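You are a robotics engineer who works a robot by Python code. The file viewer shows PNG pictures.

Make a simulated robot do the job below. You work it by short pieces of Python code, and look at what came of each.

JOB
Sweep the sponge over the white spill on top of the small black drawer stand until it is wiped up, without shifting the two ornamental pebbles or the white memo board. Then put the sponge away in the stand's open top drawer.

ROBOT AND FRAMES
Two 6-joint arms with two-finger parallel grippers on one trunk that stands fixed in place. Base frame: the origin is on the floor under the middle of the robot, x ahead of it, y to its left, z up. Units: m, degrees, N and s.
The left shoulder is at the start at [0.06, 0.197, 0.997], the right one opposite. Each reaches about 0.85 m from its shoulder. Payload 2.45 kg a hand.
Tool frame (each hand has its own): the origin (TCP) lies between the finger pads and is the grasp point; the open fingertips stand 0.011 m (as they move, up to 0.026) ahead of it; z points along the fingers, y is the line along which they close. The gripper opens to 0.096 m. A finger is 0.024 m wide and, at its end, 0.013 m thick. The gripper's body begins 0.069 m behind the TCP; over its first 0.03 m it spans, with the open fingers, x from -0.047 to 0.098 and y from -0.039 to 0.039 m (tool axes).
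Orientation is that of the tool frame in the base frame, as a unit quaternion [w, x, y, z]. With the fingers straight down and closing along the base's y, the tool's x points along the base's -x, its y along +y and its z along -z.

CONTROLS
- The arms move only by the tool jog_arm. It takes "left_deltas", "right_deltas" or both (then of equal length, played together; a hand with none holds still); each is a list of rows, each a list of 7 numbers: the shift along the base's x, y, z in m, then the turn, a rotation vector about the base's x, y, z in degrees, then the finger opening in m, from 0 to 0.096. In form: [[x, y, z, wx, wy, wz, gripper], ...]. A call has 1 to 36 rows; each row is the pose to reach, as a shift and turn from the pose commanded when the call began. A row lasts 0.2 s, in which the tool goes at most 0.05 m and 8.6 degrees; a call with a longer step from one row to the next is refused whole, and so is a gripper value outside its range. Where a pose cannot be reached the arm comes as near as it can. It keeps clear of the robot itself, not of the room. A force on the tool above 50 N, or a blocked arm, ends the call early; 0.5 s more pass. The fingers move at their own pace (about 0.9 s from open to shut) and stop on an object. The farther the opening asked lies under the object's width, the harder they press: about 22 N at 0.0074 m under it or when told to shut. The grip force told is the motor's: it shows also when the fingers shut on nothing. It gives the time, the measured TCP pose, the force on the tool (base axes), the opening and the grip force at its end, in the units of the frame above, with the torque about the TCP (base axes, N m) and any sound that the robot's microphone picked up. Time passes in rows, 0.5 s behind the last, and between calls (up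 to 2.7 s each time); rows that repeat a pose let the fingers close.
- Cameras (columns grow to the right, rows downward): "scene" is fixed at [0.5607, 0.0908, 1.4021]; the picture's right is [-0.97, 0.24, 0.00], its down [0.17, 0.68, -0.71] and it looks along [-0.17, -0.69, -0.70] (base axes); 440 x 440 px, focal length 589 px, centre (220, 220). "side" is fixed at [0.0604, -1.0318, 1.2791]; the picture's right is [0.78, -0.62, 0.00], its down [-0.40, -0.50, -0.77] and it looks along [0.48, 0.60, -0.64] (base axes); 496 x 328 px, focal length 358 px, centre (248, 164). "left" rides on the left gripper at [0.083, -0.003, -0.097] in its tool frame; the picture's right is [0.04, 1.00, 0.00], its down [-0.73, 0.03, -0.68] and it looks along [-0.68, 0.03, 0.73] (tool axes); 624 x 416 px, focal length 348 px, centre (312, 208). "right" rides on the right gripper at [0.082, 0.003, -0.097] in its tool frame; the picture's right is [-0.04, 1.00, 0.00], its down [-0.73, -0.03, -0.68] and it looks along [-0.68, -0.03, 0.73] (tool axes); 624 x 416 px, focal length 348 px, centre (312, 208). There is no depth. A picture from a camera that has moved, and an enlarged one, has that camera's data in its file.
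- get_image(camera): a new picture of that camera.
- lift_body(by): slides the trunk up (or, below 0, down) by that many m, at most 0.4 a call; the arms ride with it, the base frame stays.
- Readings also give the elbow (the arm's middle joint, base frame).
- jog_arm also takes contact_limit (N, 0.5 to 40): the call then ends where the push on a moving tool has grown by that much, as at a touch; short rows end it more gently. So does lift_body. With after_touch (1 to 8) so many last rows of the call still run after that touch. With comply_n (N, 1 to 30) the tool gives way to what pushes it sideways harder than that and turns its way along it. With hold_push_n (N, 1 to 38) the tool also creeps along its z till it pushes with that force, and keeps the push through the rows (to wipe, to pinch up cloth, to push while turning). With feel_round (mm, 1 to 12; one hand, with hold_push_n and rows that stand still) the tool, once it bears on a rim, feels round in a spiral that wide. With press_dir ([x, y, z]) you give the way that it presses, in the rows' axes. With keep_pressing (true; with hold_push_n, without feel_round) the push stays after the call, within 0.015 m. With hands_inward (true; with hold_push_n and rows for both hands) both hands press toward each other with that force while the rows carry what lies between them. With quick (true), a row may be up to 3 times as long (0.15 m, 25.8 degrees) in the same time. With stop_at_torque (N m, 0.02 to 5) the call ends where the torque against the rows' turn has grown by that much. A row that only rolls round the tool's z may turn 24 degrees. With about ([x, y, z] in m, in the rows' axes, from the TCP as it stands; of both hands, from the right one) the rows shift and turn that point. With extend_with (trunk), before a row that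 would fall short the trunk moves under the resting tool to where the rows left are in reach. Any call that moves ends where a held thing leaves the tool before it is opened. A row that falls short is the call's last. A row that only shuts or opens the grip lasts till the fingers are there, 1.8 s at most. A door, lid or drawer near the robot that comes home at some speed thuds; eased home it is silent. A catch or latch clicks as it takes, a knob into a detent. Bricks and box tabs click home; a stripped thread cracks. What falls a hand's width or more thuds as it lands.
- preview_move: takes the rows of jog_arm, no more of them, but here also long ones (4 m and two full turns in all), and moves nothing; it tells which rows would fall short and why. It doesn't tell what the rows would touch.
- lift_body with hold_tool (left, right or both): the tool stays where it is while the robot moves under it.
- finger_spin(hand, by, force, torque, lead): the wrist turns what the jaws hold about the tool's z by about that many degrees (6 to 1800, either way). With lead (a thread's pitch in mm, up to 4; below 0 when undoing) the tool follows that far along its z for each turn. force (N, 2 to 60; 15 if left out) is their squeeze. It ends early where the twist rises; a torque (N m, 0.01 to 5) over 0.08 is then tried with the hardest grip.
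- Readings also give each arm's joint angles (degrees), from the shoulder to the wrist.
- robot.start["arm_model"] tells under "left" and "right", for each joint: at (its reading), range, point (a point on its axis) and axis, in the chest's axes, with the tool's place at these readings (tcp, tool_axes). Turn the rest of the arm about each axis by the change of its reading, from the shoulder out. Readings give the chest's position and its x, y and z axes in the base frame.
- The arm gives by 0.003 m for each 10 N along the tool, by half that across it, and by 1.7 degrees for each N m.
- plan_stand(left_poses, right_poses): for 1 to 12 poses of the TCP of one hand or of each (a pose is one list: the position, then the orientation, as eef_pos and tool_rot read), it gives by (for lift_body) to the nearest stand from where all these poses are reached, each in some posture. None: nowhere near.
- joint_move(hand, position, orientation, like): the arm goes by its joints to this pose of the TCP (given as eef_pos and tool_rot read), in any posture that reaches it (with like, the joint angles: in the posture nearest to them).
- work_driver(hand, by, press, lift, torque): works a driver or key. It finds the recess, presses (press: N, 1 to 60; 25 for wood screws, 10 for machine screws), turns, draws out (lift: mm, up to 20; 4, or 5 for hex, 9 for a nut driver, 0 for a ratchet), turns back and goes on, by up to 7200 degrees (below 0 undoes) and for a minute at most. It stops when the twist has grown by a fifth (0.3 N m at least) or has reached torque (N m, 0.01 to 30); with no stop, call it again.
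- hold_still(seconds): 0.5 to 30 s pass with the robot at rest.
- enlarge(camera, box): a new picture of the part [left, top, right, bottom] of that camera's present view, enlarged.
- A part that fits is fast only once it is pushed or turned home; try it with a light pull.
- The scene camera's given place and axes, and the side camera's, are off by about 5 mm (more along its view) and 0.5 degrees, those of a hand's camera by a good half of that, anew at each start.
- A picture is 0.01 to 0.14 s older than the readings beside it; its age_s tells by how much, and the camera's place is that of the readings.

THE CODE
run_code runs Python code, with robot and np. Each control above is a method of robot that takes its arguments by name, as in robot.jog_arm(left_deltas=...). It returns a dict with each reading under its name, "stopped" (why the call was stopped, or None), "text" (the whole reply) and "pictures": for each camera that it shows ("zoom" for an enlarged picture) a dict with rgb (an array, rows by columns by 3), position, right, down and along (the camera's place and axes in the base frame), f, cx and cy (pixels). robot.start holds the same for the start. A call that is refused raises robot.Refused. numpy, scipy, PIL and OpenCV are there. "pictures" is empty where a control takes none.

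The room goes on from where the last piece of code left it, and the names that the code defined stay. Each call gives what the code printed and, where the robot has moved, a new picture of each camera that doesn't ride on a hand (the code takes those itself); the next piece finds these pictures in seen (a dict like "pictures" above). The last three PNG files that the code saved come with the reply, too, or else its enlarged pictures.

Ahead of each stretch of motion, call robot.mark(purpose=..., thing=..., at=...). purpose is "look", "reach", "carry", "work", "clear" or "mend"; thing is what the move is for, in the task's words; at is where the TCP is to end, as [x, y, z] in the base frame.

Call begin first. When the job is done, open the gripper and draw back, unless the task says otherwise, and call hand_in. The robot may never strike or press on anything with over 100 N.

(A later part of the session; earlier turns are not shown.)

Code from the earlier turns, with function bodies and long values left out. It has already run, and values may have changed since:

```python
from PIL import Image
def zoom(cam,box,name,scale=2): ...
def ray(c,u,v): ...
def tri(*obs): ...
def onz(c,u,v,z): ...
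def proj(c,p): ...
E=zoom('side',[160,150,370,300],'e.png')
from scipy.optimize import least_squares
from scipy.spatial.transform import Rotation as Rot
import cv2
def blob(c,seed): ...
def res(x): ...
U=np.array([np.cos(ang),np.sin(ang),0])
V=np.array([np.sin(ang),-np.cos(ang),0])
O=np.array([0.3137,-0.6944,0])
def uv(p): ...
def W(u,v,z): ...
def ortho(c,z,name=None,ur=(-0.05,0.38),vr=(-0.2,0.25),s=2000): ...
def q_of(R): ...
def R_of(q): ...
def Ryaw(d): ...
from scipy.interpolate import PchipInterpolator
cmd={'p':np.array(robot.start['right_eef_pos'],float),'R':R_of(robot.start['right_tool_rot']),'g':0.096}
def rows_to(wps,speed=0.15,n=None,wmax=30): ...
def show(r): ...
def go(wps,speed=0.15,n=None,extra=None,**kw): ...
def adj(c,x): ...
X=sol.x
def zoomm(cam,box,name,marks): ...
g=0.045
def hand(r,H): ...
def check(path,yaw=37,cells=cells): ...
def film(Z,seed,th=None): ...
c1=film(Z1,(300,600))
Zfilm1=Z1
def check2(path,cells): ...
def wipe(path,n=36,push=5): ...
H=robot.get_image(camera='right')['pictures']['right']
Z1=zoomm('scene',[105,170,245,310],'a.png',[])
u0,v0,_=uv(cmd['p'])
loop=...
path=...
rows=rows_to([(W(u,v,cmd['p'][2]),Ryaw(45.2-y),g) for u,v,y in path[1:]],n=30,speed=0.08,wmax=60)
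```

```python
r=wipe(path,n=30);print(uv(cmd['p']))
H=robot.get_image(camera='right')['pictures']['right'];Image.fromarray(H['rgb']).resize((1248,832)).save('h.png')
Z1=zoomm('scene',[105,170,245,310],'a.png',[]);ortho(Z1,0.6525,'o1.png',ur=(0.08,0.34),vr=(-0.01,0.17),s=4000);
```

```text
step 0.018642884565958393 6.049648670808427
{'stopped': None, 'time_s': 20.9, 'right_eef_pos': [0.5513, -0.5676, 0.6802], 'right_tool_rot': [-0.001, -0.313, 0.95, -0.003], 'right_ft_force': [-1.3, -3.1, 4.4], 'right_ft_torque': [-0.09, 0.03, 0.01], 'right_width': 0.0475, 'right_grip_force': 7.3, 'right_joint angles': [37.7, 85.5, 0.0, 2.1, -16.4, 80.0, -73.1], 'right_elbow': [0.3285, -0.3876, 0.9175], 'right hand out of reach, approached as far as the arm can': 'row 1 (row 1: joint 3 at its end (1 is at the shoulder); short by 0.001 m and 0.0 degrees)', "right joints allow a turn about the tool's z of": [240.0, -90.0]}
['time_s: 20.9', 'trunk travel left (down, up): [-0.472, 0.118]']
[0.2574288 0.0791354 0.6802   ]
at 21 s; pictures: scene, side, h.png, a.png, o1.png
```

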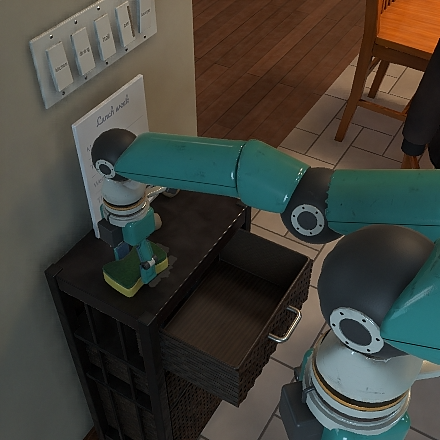

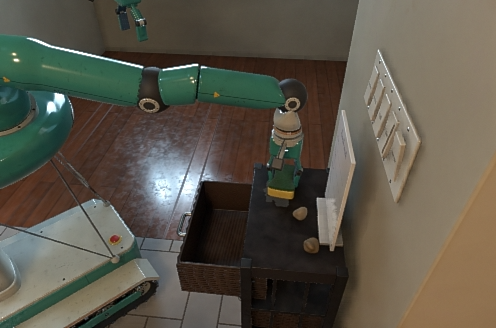

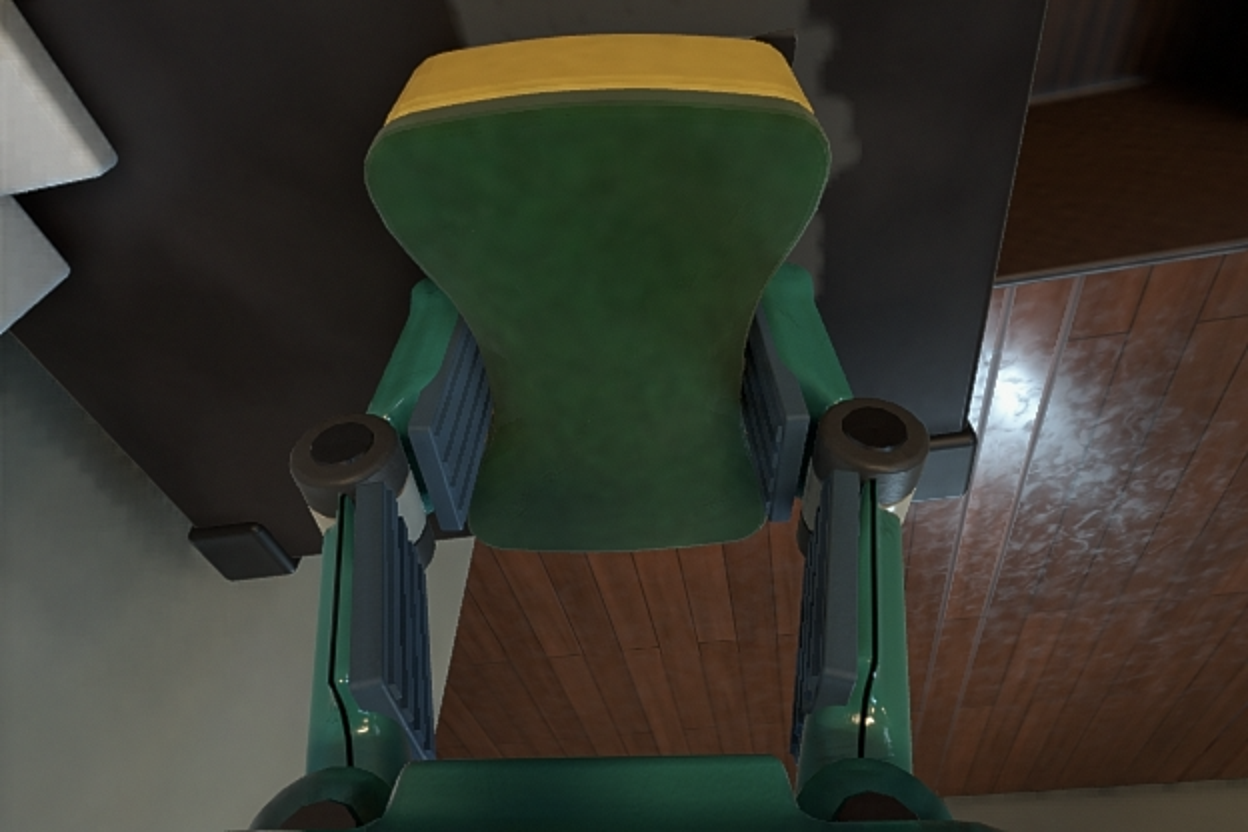

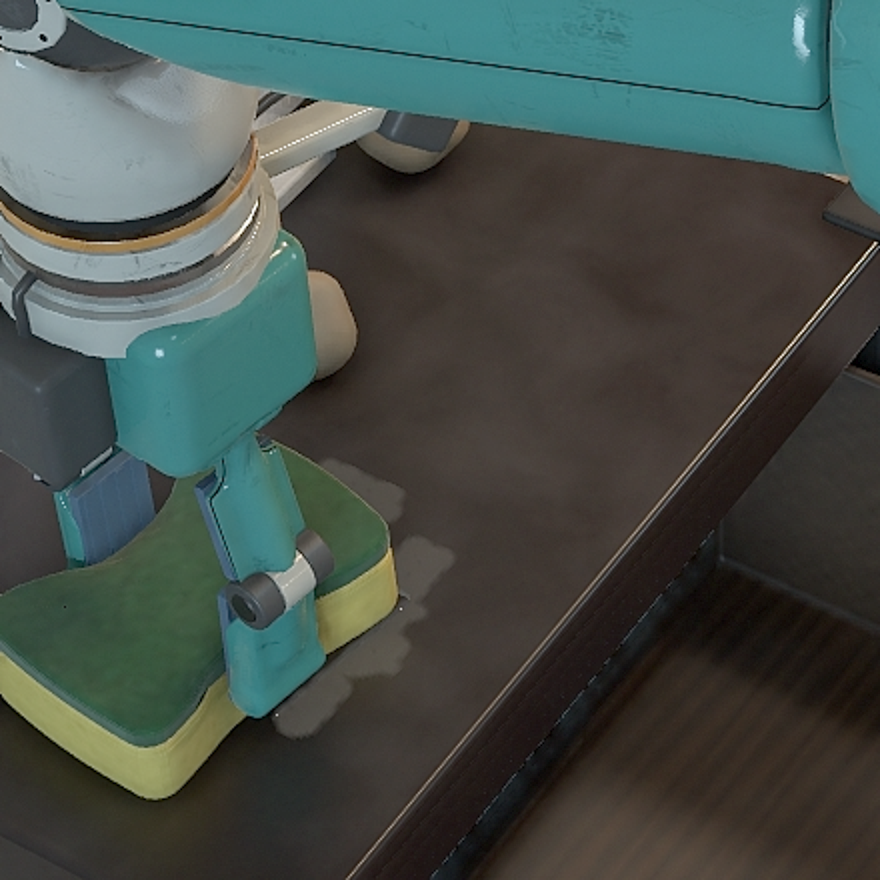

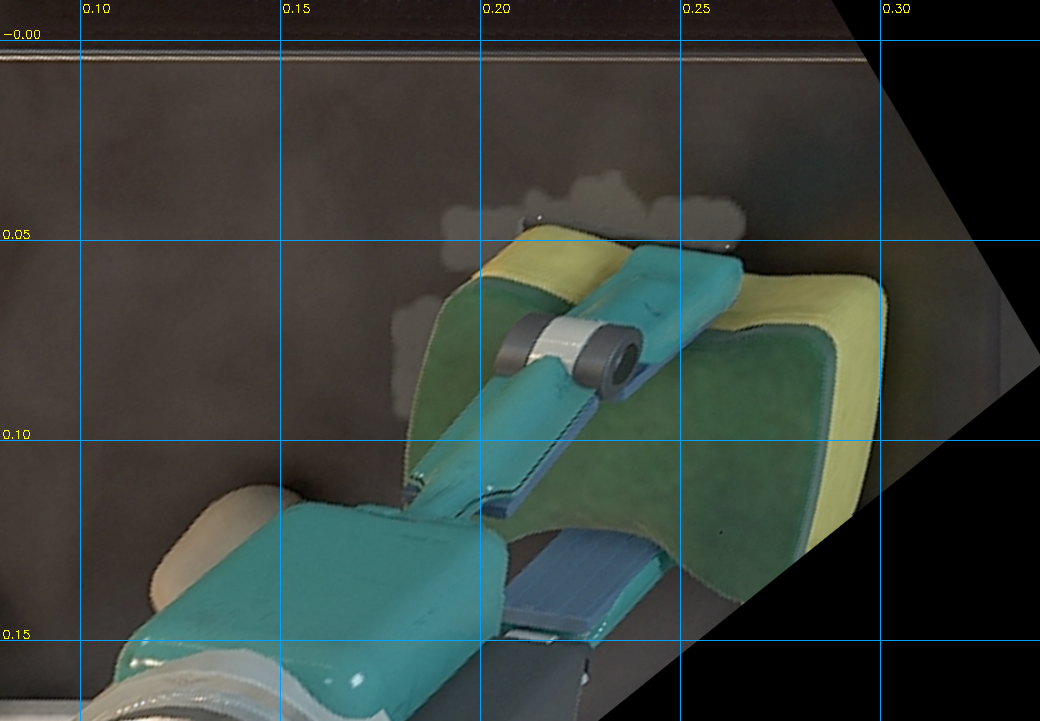

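```python
yaw=2*np.degrees(np.arctan2(0.313,0.95));cmd['R']=Ryaw(yaw)
z=cmd['p'][2]
path=[(0.254,0.066,7),(0.245,0.057,6),(0.232,0.053,7),(0.217,0.052,9),(0.202,0.052,12),(0.187,0.052,15),(0.172,0.051,17),(0.157,0.049,18),(0.143,0.046,18),(0.131,0.044,18),(0.123,0.043,18)]
check2([(0.257,0.079,8.7)]+path,c1)
rows=[[float(x) for x in W(u,v,z)-cmd['p']]+[0,0,float(45.2-y-yaw),g] for u,v,y in path]
robot.mark(purpose='work',thing='white spill',at=[float(x) for x in W(0.123,0.043,z)])
r=robot.jog_arm(right_deltas=rows,hold_push_n=5);show(r)
def sync(r):
    cmd['p']=np.array(r['right_eef_pos']);q=r['right_tool_rot'];y=2*np.degrees(np.arctan2(-q[1],q[2]));cmd['R']=Ryaw(y);print(uv(cmd['p']),45.2-y)
sync(r)
H=robot.get_image(camera='right')['pictures']['right'];Image.fromarray(H['rgb']).resize((1248,832)).save('h.png')
Z1=zoomm('scene',[105,170,245,310],'a.png',[]);ortho(Z1,0.6525,'o1.png',ur=(0.08,0.34),vr=(-0.01,0.17),s=4000);
```

```text
len 0.149 pebble 0.0153 post 0.019 slide mm [ 0.   0.  18.1 72. ] [[0.194 0.097]
 [0.195 0.097]
 [0.194 0.093]]
{'stopped': None, 'time_s': 21.2, 'right_eef_pos': [0.5511, -0.5673, 0.6802], 'right_tool_rot': [-0.001, -0.313, 0.95, -0.003], 'right_ft_force': [-1.1, -1.6, 4.9], 'right_ft_torque': [-0.1, 0.0, -0.05], 'right_width': 0.0475, 'right_grip_force': 7.1, 'right_joint angles': [37.6, 85.5, 0.0, 2.2, -16.4, 79.9, -73.0], 'right_elbow': [0.3285, -0.3876, 0.9175], 'right hand out of reach, approached as far as the arm can': 'row 1 (row 1: joint 3 at its end (1 is at the shoulder); short by 0.012 m and 2.0 degrees)', "right joints allow a turn about the tool's z of": [240.0, -90.0]}
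['time_s: 21.2', 'trunk travel left (down, up): [-0.472, 0.118]']
[0.25750059 0.07878206 0.6802    ] 8.728617076761424
at 21 s; pictures: scene, side, h.png, a.png, o1.png
```

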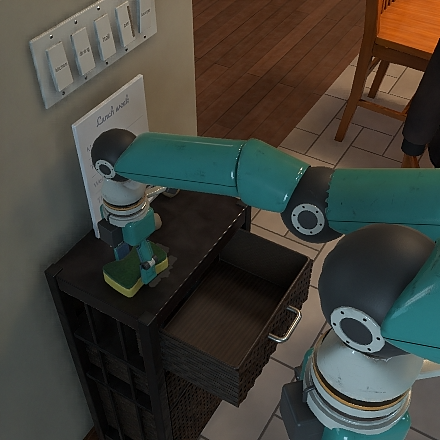

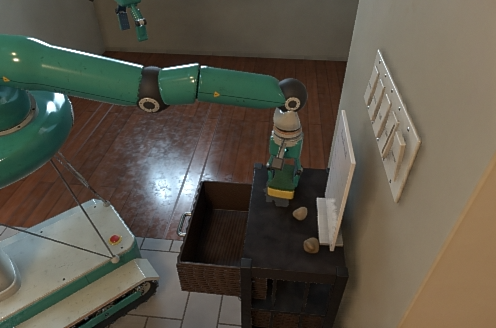

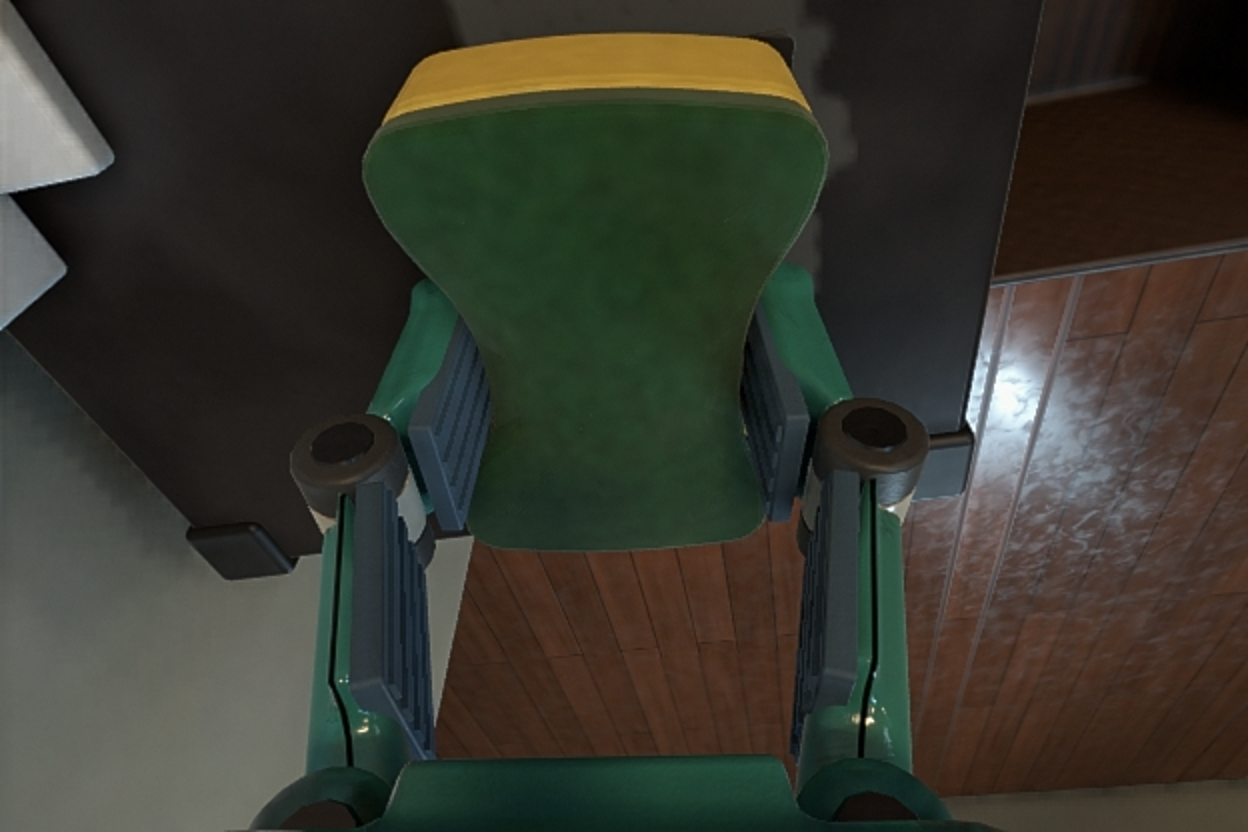

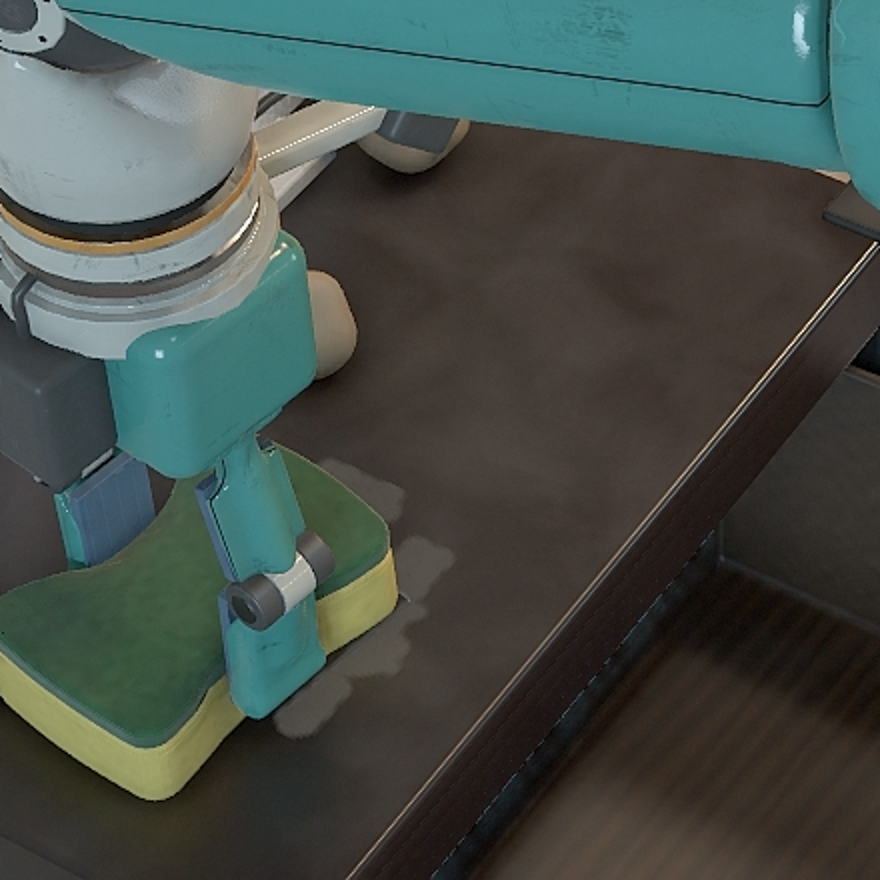

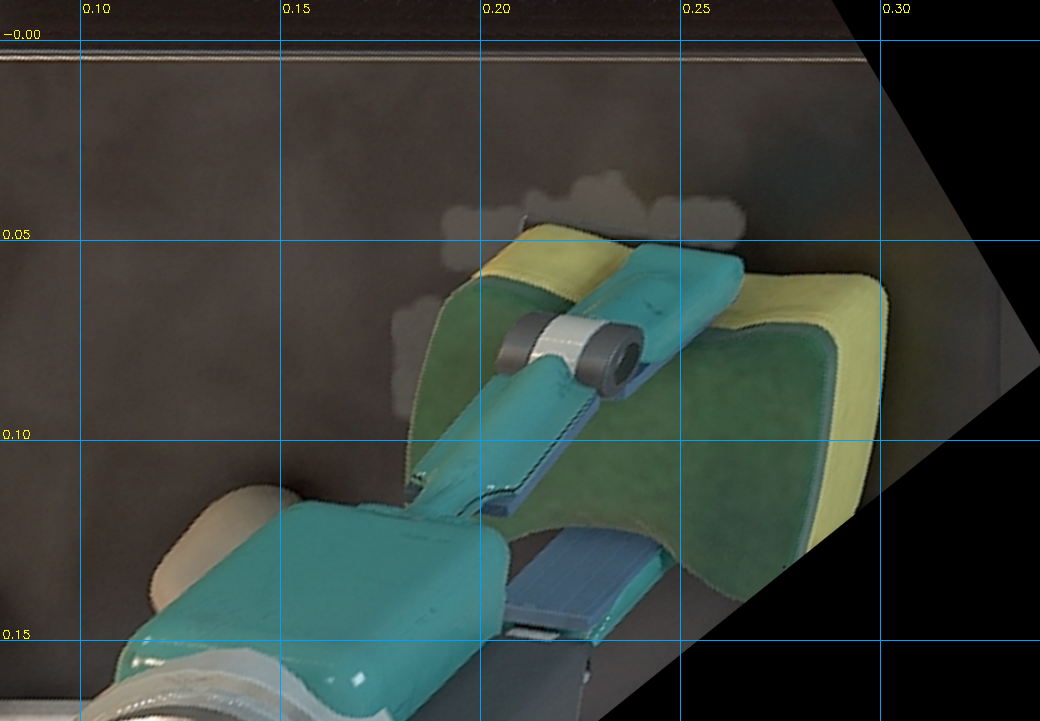

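```python
rows=[[float(x) for x in W(u,v,cmd['p'][2])-cmd['p']]+[0,0,float(45.2-y-yaw),g] for u,v,y in [(0.2565,0.074,8)]+path]
t=robot.preview_move(right_deltas=rows)['text'];print(t)
if 'every row is in reach' in t:
    r=robot.jog_arm(right_deltas=rows);show(r);sync(r)
    H=robot.get_image(camera='right')['pictures']['right'];Image.fromarray(H['rgb']).resize((1248,832)).save('h.png')
    Z1=zoomm('scene',[105,170,245,310],'a.png',[]);ortho(Z1,0.6525,'o1.png',ur=(0.08,0.34),vr=(-0.01,0.17),s=4000);
```

```text
right hand would fall short: row 1, 2, 3, 4, 5, 6, 7, 8, 9, 10, 11, 12 (row 1: joint 3 at its end (1 is at the shoulder); short by 0.006 m and 1.0 degrees; another posture of the arm reaches the last pose; with extend_with the robot looks for a place from which the rows are in reach)
at 21 s; pictures: scene, side
```

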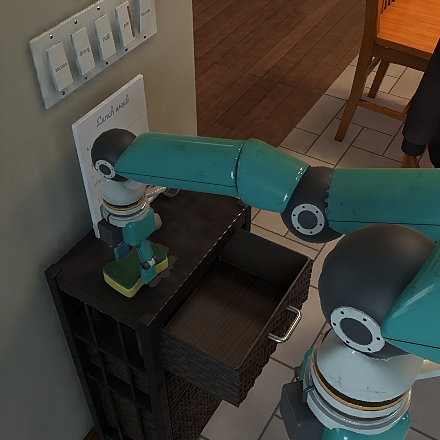

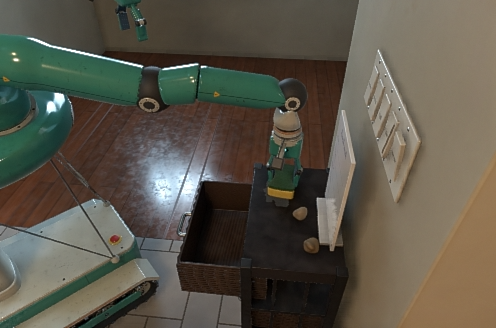

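```python
AM=robot.start['arm_model']['right']
def fk(q,r=None):
    R=np.eye(3);t=np.zeros(3);js=[]
    for i in range(7):
        p=np.array(AM['point'][i]);ax=np.array(AM['axis'][i]);js.append(R@p+t)
        if np.linalg.norm(ax)==0: continue
        Ri=Rot.from_rotvec(ax/np.linalg.norm(ax)*np.radians(q[i]-AM['at'][i])).as_matrix()
        t=R@(p-Ri@p)+t;R=R@Ri
    c=np.array(robot.start['chest position'])
    return R@np.array(AM['tcp'])+t+c,R@np.array(AM['tool_axes']).T,np.array(js)+c
q0=np.array(r['right_joint angles']);print(fk(q0)[0],r['right_eef_pos'],r['chest position'],r['chest axes'])
for e in (2,4,6,8,10,12,14,18,22,26,30):
    q=q0.copy();q[3]=e;j=fk(q)[2];print(e,np.linalg.norm(j[5]-j[1]).round(5))
def pv(rows): return robot.preview_move(right_deltas=[[float(x) for x in r_] for r_ in rows])['text']
for nme,rows_ in {'up':[[0,0,0.01,0,0,0,g],[0,0,0.03,0,0,0,g]],
  'in':[list(-V*0.04)+[0,0,0,g]],
  'out-in':[list(V*0.001)+[0,0,0,g],list(-V*0.02)+[0,0,0,g]],
  'out2-in':[list(V*0.003)+[0,0,0,g],list(-V*0.02)+[0,0,0,g]],
  '-u':[list(-U*0.03)+[0,0,0,g]]}.items(): print(nme,pv(rows_))
```

```text
[ 0.5506244  -0.56810354  0.6809242 ] [0.5511, -0.5673, 0.6802] [0.001, -0.0008, 0.9968] [[1.0, 0.0, -0.0003], [0.0, 1.0, -0.0001], [0.0003, 0.0001, 1.0]]
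2 0.62114
4 0.6221
6 0.62287
8 0.62345
10 0.62384
12 0.62405
14 0.62406
18 0.62352
22 0.62223
26 0.62018
30 0.61739
up right hand would fall short: row 2 (row 2: joint 3 at its end (1 is at the shoulder); short by 0.021 m and 0.0 degrees; another posture of the arm reaches the last pose; with extend_with the robot looks for a place from which the rows are in reach)
in right hand would fall short: row 1 (row 1: joint 3 at its end (1 is at the shoulder); short by 0.041 m and 0.0 degrees; another posture of the arm reaches the last pose; with extend_with the robot looks for a place from which the rows are in reach)
out-in right hand would fall short: row 2 (row 2: joint 3 at its end (1 is at the shoulder); short by 0.022 m and 0.0 degrees; another posture of the arm reaches the last pose; with extend_with the robot looks for a place from which the rows are in reach)
out2-in right hand would fall short: row 2 (row 2: joint 3 at its end (1 is at the shoulder); short by 0.022 m and 0.0 degrees; another posture of the arm reaches the last pose; with extend_with the robot looks for a place from which the rows are in reach)
-u right hand would fall short: row 1 (row 1: joint 3 at its end (1 is at the shoulder); short by 0.02 m and 0.0 degrees; another posture of the arm reaches the last pose; with extend_with the robot looks for a place from which the rows are in reach)
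at 21 s; pictures: scene, side
```

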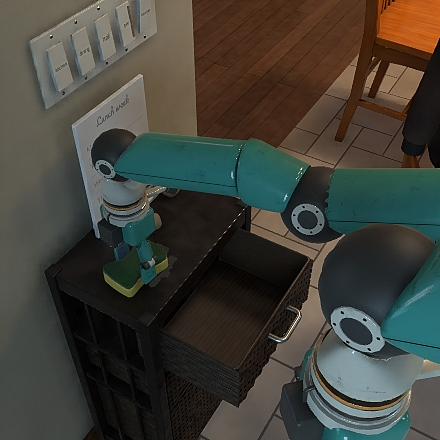

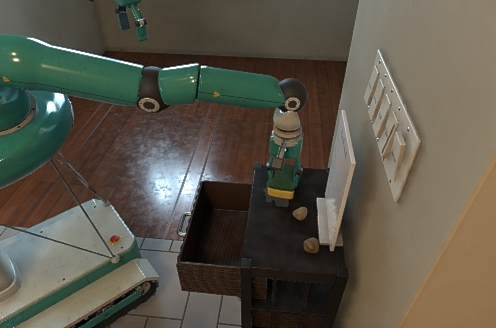

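```python
def ik(p,R,qs):
    idx=[0,1,3,4,5,6]
    def f(x):
        q=np.zeros(7);q[idx]=x;pp,RR,_=fk(q);return np.r_[pp-p,0.3*Rot.from_matrix(RR@R.as_matrix().T).as_rotvec()]
    s=least_squares(f,np.array(qs,float)[idx],xtol=1e-12,ftol=1e-12,gtol=1e-14);q=np.zeros(7);q[idx]=s.x;return q,np.abs(s.fun).max()
pa=cmd['p']+V*0.0025+[0,0,0.016];qa,e=ik(pa,cmd['R'],q0);print(qa.round(1),e)
pb=W(0.260,0.060,0.692);Rb=Ryaw(38.5);qb,e=ik(pb,Rb,[38,68,0,35,-16,62,-72]);print(qb.round(1),e)
for s in np.linspace(0,1,7):
    p,R,_=fk(qa+(qb-qa)*s);print(uv(p).round(4),R[:,2].round(3))
print(pv([list((pa-cmd['p'])/2)+[0,0,0,g],list(pa-cmd['p'])+[0,0,0,g]]))
for (u,v) in [(0.222,0.075),(0.25,0.071),(0.245,0.069)]: print(ik(W(u,v,0.679),Rb,qb)[0].round(1))
print(ik(W(0.17,-0.065,0.52),Ryaw(45),qb))
```

```text
[ 37.3  82.8   0.    4.9 -16.1  80.2 -72.7] 1.4843681839238343e-13
[ 37.   65.9   0.   43.5 -18.5  59.6 -67.6] 8.315570454442422e-14
[0.2575 0.0813 0.6962] [ 0.  0. -1.]
[0.2579 0.0826 0.6948] [-0.002 -0.002 -1.   ]
[0.2583 0.0819 0.6936] [-0.003 -0.004 -1.   ]
[0.2587 0.0793 0.6928] [-0.004 -0.005 -1.   ]
[0.2591 0.0748 0.6922] [-0.003 -0.004 -1.   ]
[0.2596 0.0684 0.6919] [-0.002 -0.003 -1.   ]
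[0.26  0.06  0.692] [ 0.  0. -1.]
every row is in reach
[ 40.8  70.7   0.   32.9 -16.8  63.9 -73.6]
[ 38.3  71.    0.   34.  -17.5  63.4 -70.5]
[ 38.7  69.7   0.   36.5 -17.6  62.1 -70.5]
(array([ 50.47529706,  68.66800895,   0.        ,  76.9037875 ,
       -34.90353593,  22.45437733, -64.40580209]), np.float64(8.915327385433169e-14))
at 21 s; pictures: scene, side
```

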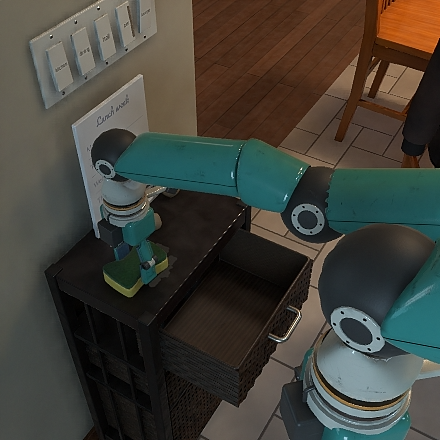

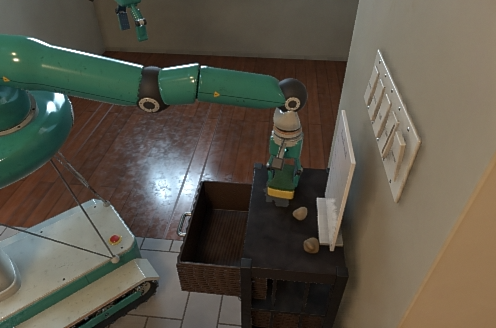

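```python
robot.mark(purpose='mend',thing='sponge',at=[float(x) for x in pb])
r=robot.jog_arm(right_deltas=[[float(x) for x in (pa-cmd['p'])*s]+[0,0,0,g] for s in (0.5,1)]);show(r)
if r['right_eef_pos'][2]>0.689:
    r=robot.joint_move(hand='right',position=[float(x) for x in pb],orientation=[float(x) for x in q_of(Rb)],like=[float(x) for x in qb]);show(r)
sync(r)
H=robot.get_image(camera='right')['pictures']['right'];Image.fromarray(H['rgb']).resize((1248,832)).save('h.png')
Z1=zoomm('scene',[105,170,245,310],'a.png',[])
```

```text
{'stopped': None, 'time_s': 22.2, 'right_eef_pos': [0.5531, -0.5672, 0.693], 'right_tool_rot': [-0.002, -0.314, 0.95, -0.001], 'right_ft_force': [-1.4, -0.1, -0.8], 'right_ft_torque': [0.0, 0.0, 0.0], 'right_width': 0.0468, 'right_grip_force': 5.7, 'right_joint angles': [37.3, 84.5, 0.0, 1.9, -16.2, 81.5, -73.2], 'right_elbow': [0.3274, -0.3865, 0.9259], "right joints allow a turn about the tool's z of": [240.0, -90.0]}
['time_s: 22.2', 'trunk travel left (down, up): [-0.472, 0.118]']
{'stopped': None, 'time_s': 24.1, 'right_eef_pos': [0.5401, -0.5529, 0.6903], 'right_tool_rot': [0.001, -0.329, 0.944, -0.002], 'right_ft_force': [-0.5, 1.1, 0.0], 'right_ft_torque': [-0.02, 0.01, -0.02], 'right_width': 0.0468, 'right_grip_force': 6.0, 'right_joint angles': [37.0, 65.4, 0.0, 44.3, -18.7, 59.1, -67.4], 'right_elbow': [0.3161, -0.4145, 1.0321]}
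['time_s: 24.1', 'trunk travel left (down, up): [-0.472, 0.118]']
[0.2599597  0.06082899 0.6903    ] 6.771376276350075
at 24 s; pictures: scene, side, h.png, a.png
```

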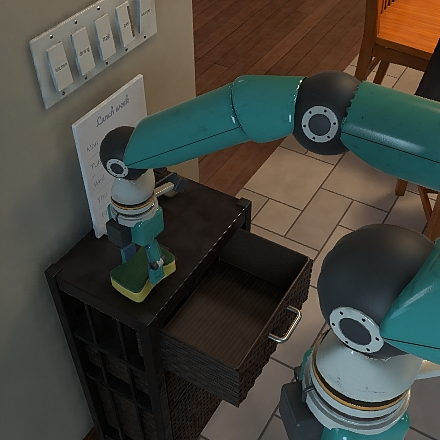

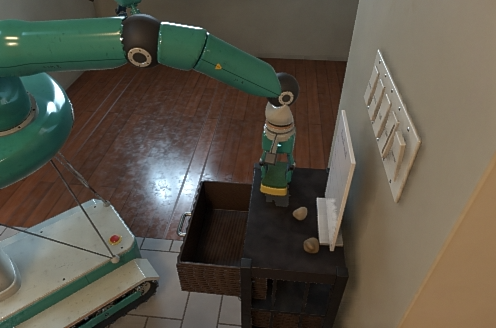

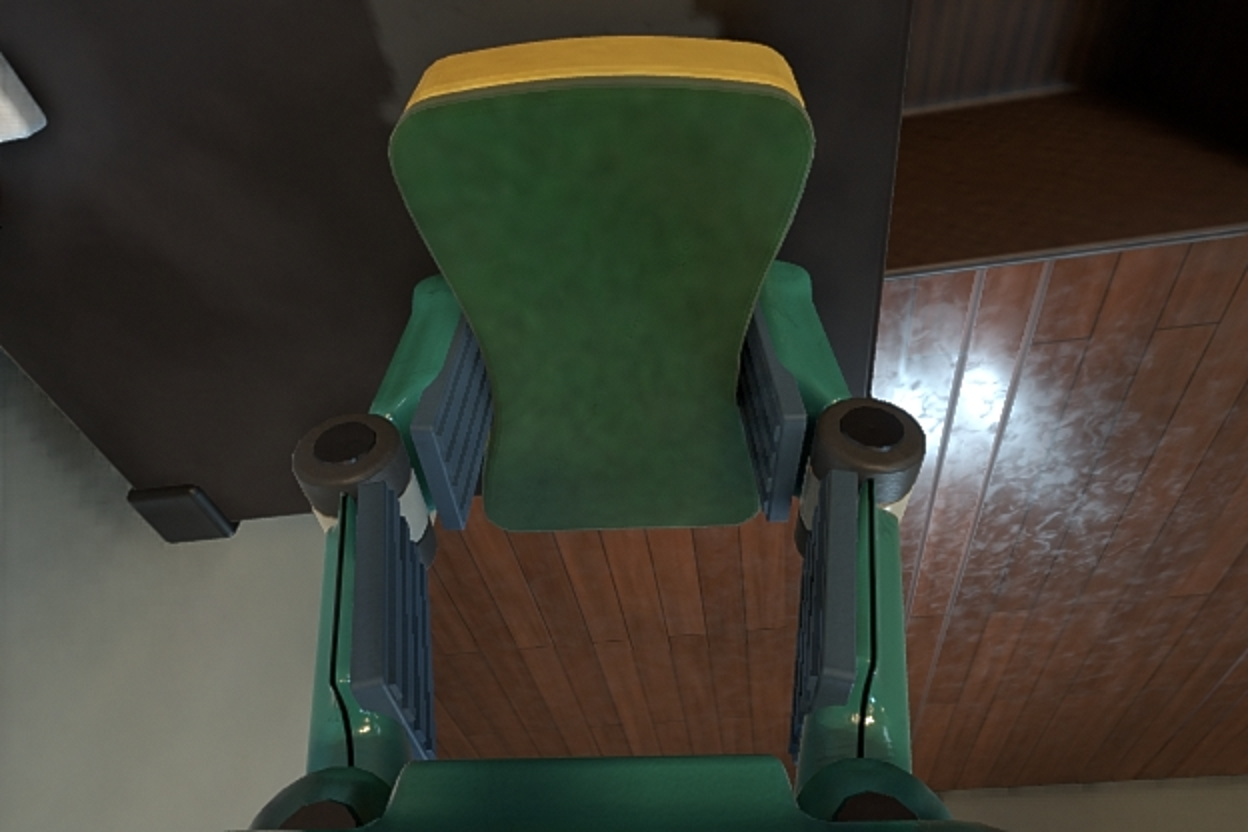

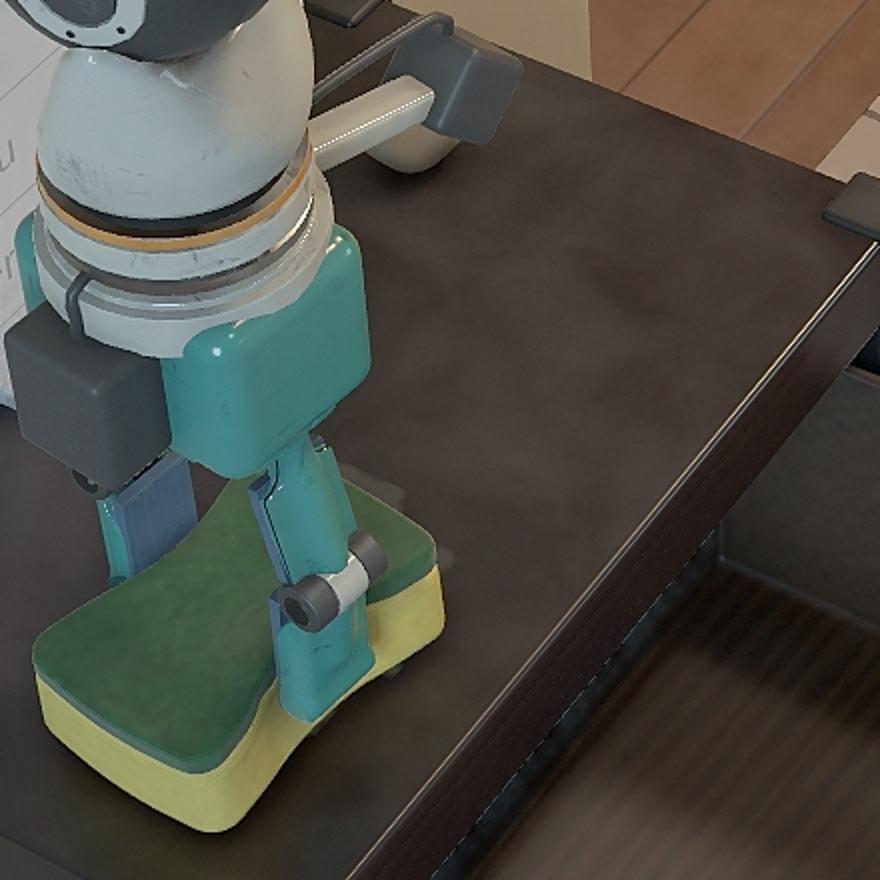

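```python
yaw=45.2-6.77
path=[(0.260,0.060,7,0.684),(0.258,0.058,7,0.681),(0.248,0.055,6,0.681),(0.233,0.053,7,0.681),(0.217,0.053,9,0.681),(0.202,0.053,12,0.681),(0.187,0.053,15,0.681),(0.172,0.052,17,0.681),(0.157,0.049,18,0.681),(0.143,0.046,18,0.681),(0.130,0.044,18,0.681),(0.120,0.043,18,0.681)]
rows=[[float(x) for x in W(u,v,z)-cmd['p']]+[0,0,float(45.2-y-yaw),g] for u,v,y,z in path]
robot.mark(purpose='work',thing='white spill',at=[float(x) for x in W(0.120,0.043,0.681)])
r=robot.jog_arm(right_deltas=rows,hold_push_n=5);show(r);sync(r)
H=robot.get_image(camera='right')['pictures']['right'];Image.fromarray(H['rgb']).resize((1248,832)).save('h.png')
Z1=zoomm('scene',[105,170,245,310],'a.png',[]);ortho(Z1,0.6525,'o1.png',ur=(0.08,0.34),vr=(-0.01,0.17),s=4000);
```

```text
{'stopped': None, 'time_s': 26.9, 'right_eef_pos': [0.4306, -0.6383, 0.6803], 'right_tool_rot': [0.002, -0.235, 0.972, -0.001], 'right_ft_force': [3.2, 0.4, 4.5], 'right_ft_torque': [0.05, -0.07, -0.01], 'right_width': 0.0475, 'right_grip_force': 7.2, 'right_joint angles': [50.6, 58.2, 0.0, 55.6, -15.7, 51.4, -69.6], 'right_elbow': [0.249, -0.4672, 1.0529], "right joints allow a turn about the tool's z of": [240.0, -100.0]}
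['time_s: 26.9', 'trunk travel left (down, up): [-0.472, 0.118]']
[0.12219737 0.04336616 0.6803    ] 18.016879123212238
at 27 s; pictures: scene, side, h.png, a.png, o1.png
```

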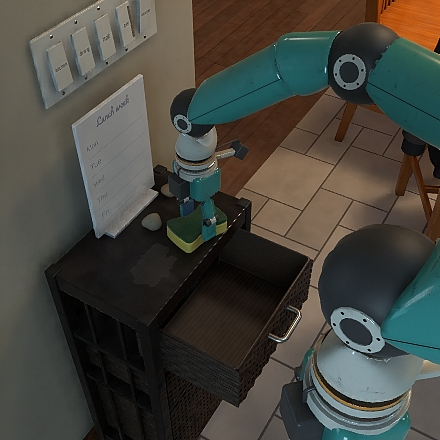

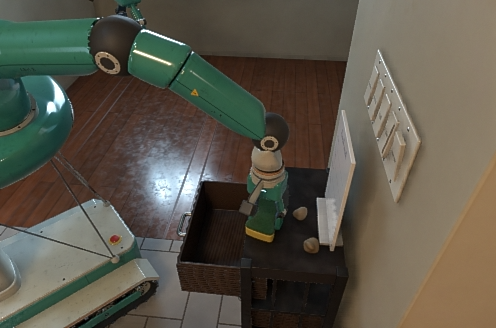

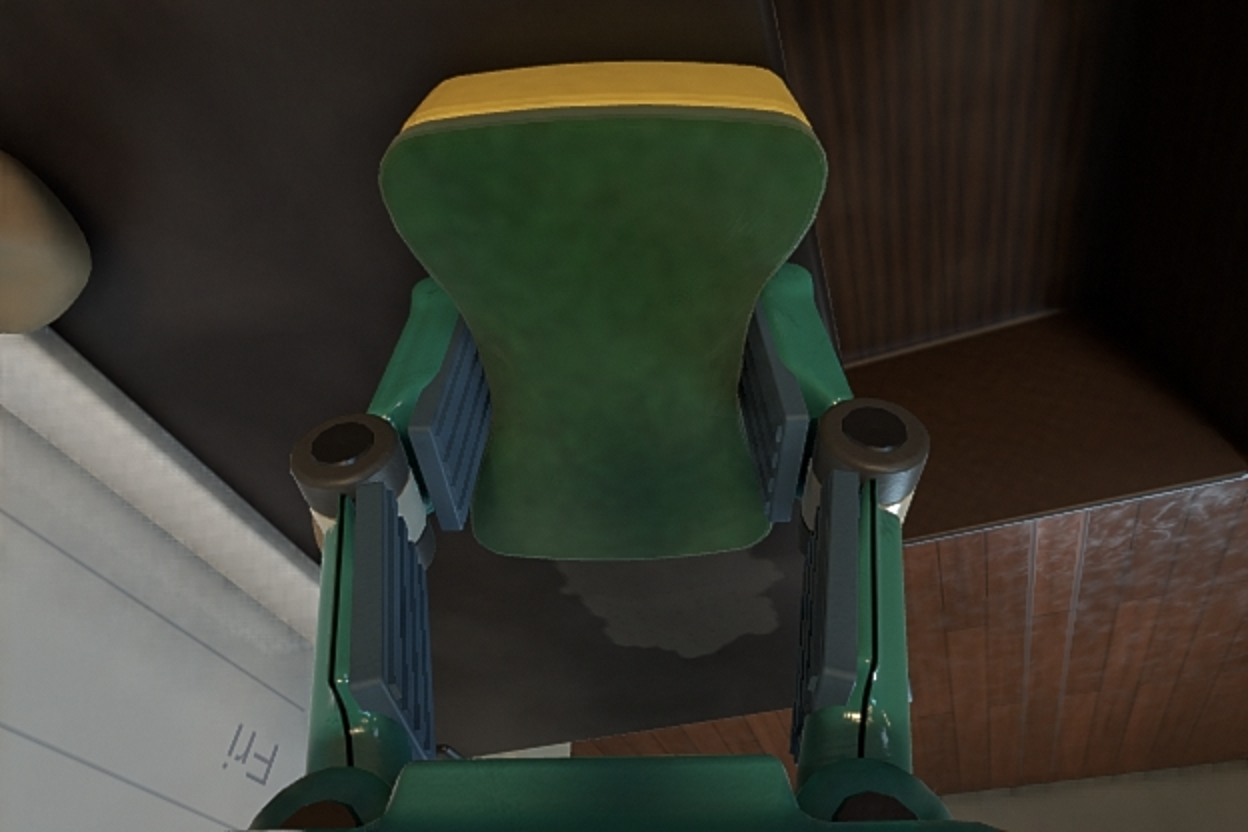

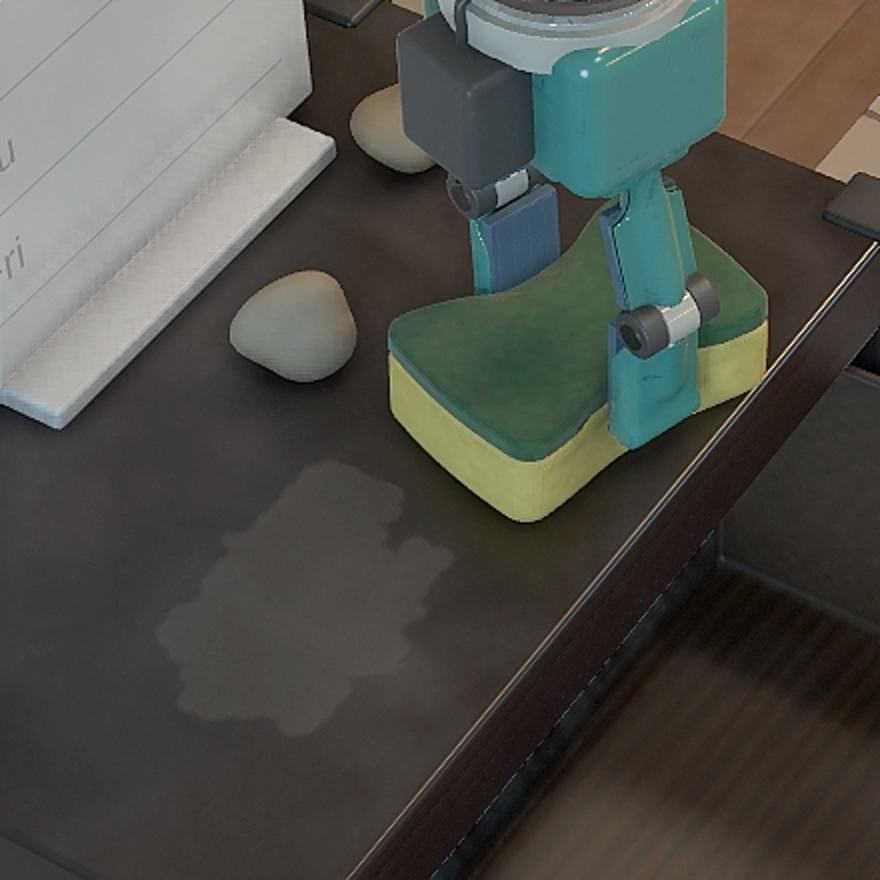

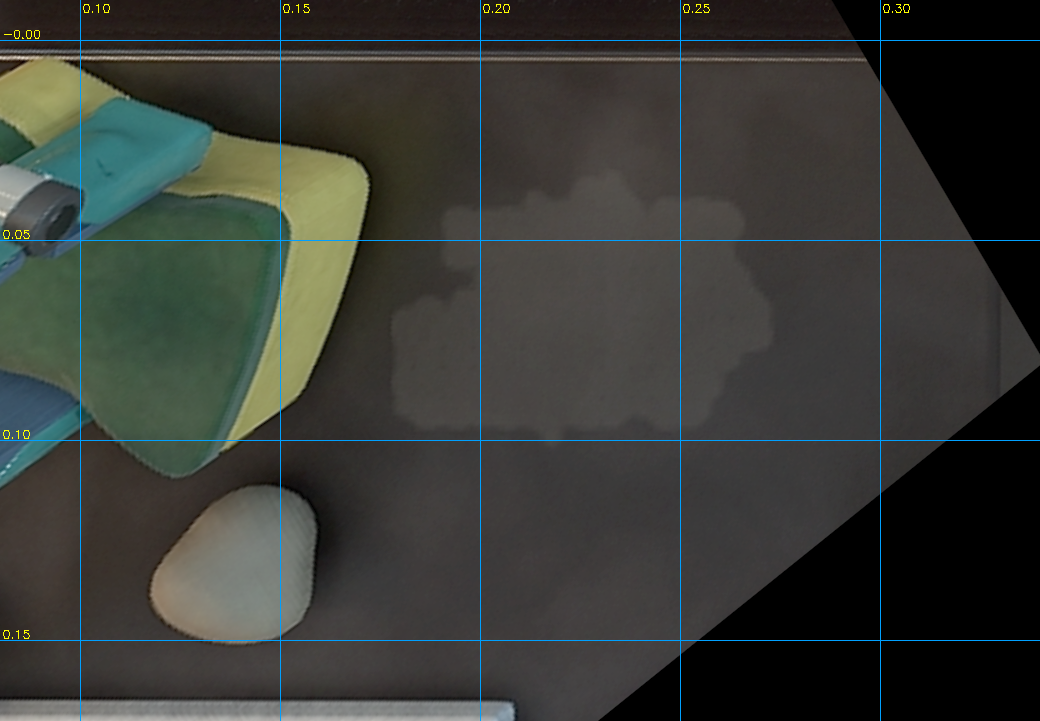

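```python
gi=cv2.GaussianBlur(Zfilm1['rgb'].astype(np.float32).mean(2),(0,0),2)
n_,l_=cv2.connectedComponents((gi>51).astype(np.uint8));m=(l_==l_[600,300]).astype(np.uint8)
k=lambda s:np.ones((s,s),np.uint8)
inn=(cv2.erode(m,k(9))-cv2.erode(m,k(31)))>0;out=(cv2.dilate(m,k(31))-cv2.dilate(m,k(9)))>0
con=lambda Z:(Z['rgb'][inn].mean()-Z['rgb'][out].mean()).round(2)
print(con(Zfilm1),con(Z1))
r=robot.hold_still(seconds=3);show(r)
Z1=zoomm('scene',[105,170,245,310],'a.png',[]);print(con(Z1))
```

```text
34.46 10.66
{'stopped': None, 'time_s': 29.9, 'right_eef_pos': [0.4306, -0.6383, 0.6803], 'right_tool_rot': [0.002, -0.235, 0.972, -0.001], 'right_ft_force': [2.4, 1.3, 3.7], 'right_mean force': [2.32, 1.47, 4.28], 'right_ft_torque': [0.05, -0.07, 0.02], 'right_width': 0.0475, 'right_grip_force': 6.9, 'right_joint angles': [50.6, 58.2, 0.0, 55.6, -15.8, 51.4, -69.6], 'right_elbow': [0.249, -0.4672, 1.0529]}
['time_s: 29.9', 'trunk travel left (down, up): [-0.472, 0.118]']
7.31
at 30 s; pictures: scene, side, a.png
```

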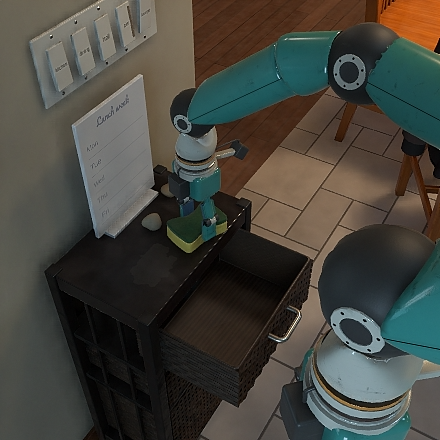

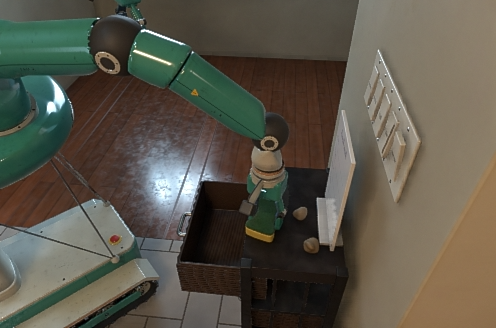

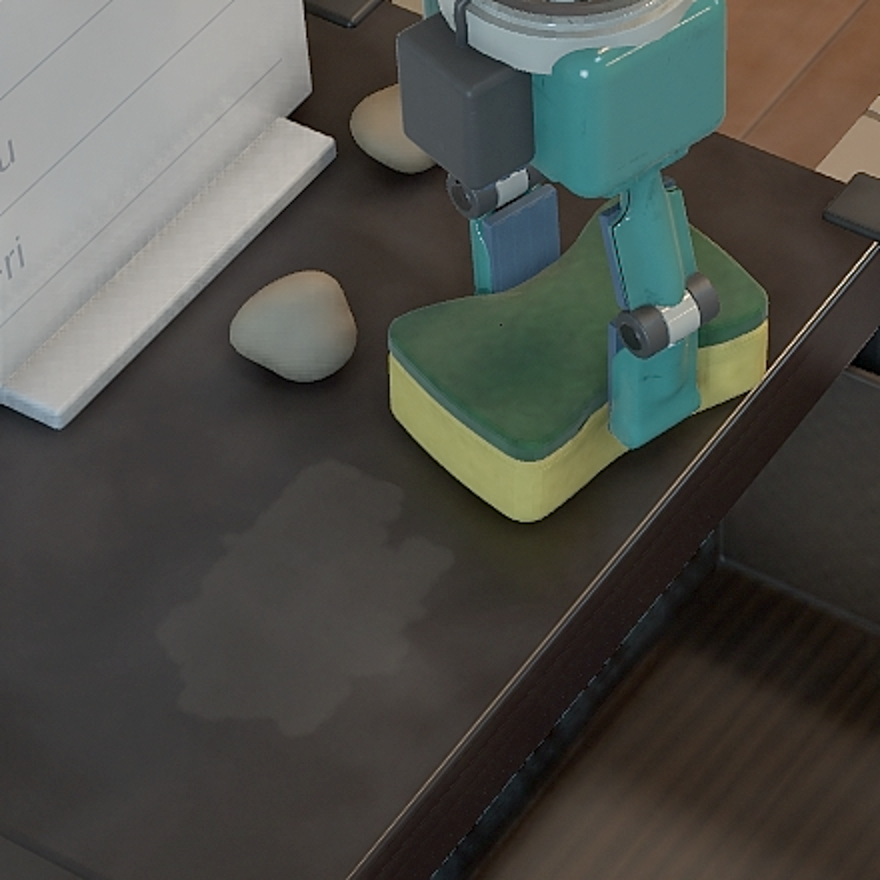

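```python
Ha=hand(r,H)
print([uv(onz(Ha,*p,0.601)).round(4) for p in((905,540),(1240,474))])
def onu(c,x,y,u):
    o,d=ray(c,x,y);return uv(o+d*(u-(o-O)@U)/(d@U)).round(4)
print([onu(Ha,*p,0.297) for p in((846,364),(1060,311))],[onu(adj(E,X),*p,0.297) for p in((268,260),(420,268))])
Rd=Ryaw(45.2)
wps=[(W(0.125,0.038,0.703),Ryaw(29),g),(W(0.148,-0.02,0.716),Ryaw(38),g),(W(0.168,-0.064,0.698),Ryaw(44.5),g),(W(0.172,-0.069,0.655),Rd,g),(W(0.172,-0.069,0.540),Rd,g)]
rows=rows_to(wps,speed=0.12);print(len(rows),pv(rows))
for r_ in rows: print(uv(cmd['p']+r_[:3]).round(3),round(r_[5],1))
```

```text
[array([ 0.3077, -0.0136,  0.601 ]), array([ 0.3082, -0.1354,  0.601 ])]
[array([ 0.297 , -0.0142,  0.497 ]), array([ 0.297 , -0.1149,  0.4993])] [array([ 0.297 , -0.1176,  0.4949]), array([ 0.297 , -0.014 ,  0.4985])]
17 every row is in reach
[0.123 0.042 0.691] 0.6
[0.125 0.039 0.702] 1.6
[0.128 0.031 0.707] 3.2
[0.134 0.016 0.712] 5.6
[ 0.142 -0.005  0.715] 8.6
[ 0.15  -0.025  0.716] 11.6
[ 0.16  -0.048  0.71 ] 15.0
[ 0.168 -0.064  0.699] 17.3
[ 0.171 -0.067  0.68 ] 17.8
[ 0.172 -0.069  0.655] 18.0
[ 0.172 -0.069  0.633] 18.0
[ 0.172 -0.069  0.612] 18.0
[ 0.172 -0.069  0.593] 18.0
[ 0.172 -0.069  0.576] 18.0
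[ 0.172 -0.069  0.561] 18.0
[ 0.172 -0.069  0.549] 18.0
[ 0.172 -0.069  0.54 ] 18.0
at 30 s; pictures: scene, side
```

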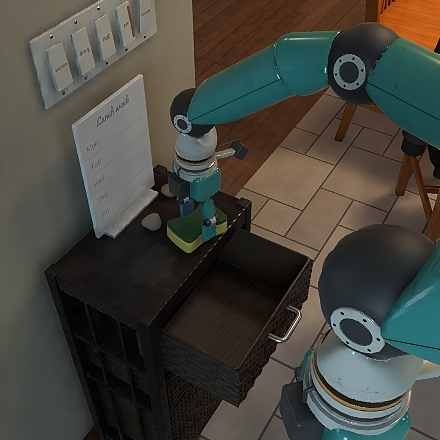

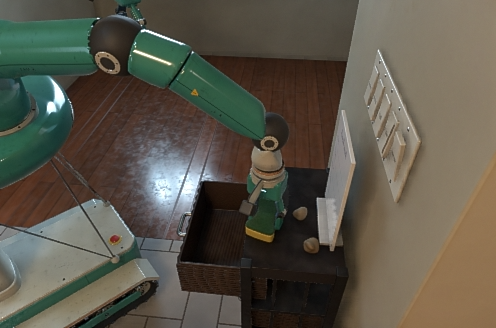

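```python
robot.mark(purpose='carry',thing='sponge',at=[float(x) for x in W(0.172,-0.069,0.527)])
r=go(wps,speed=0.12)
H=robot.get_image(camera='right')['pictures']['right'];Image.fromarray(((H['rgb']/255.)**0.7*255).astype(np.uint8)).resize((1248,832)).save('h.png')
Z1=zoomm('scene',[90,160,330,400],'a.png',[]);Z2=zoomm('side',[160,150,370,300],'b.png',[])
```

```text
{'stopped': None, 'time_s': 33.7, 'right_eef_pos': [0.3843, -0.5247, 0.5378], 'right_tool_rot': [0.0, -0.384, 0.923, 0.001], 'right_ft_force': [-0.4, 0.3, 0.8], 'right_ft_torque': [0.03, 0.01, 0.01], 'right_width': 0.0468, 'right_grip_force': 5.7, 'right_joint angles': [50.3, 65.1, 0.0, 81.3, -35.8, 21.8, -63.4], 'right_elbow': [0.2644, -0.4665, 1.0157], "right joints allow a turn about the tool's z of": [230.0, -110.0]}
['time_s: 33.7', 'trunk travel left (down, up): [-0.472, 0.118]']
at 34 s; pictures: scene, side, h.png, a.png, b.png
```

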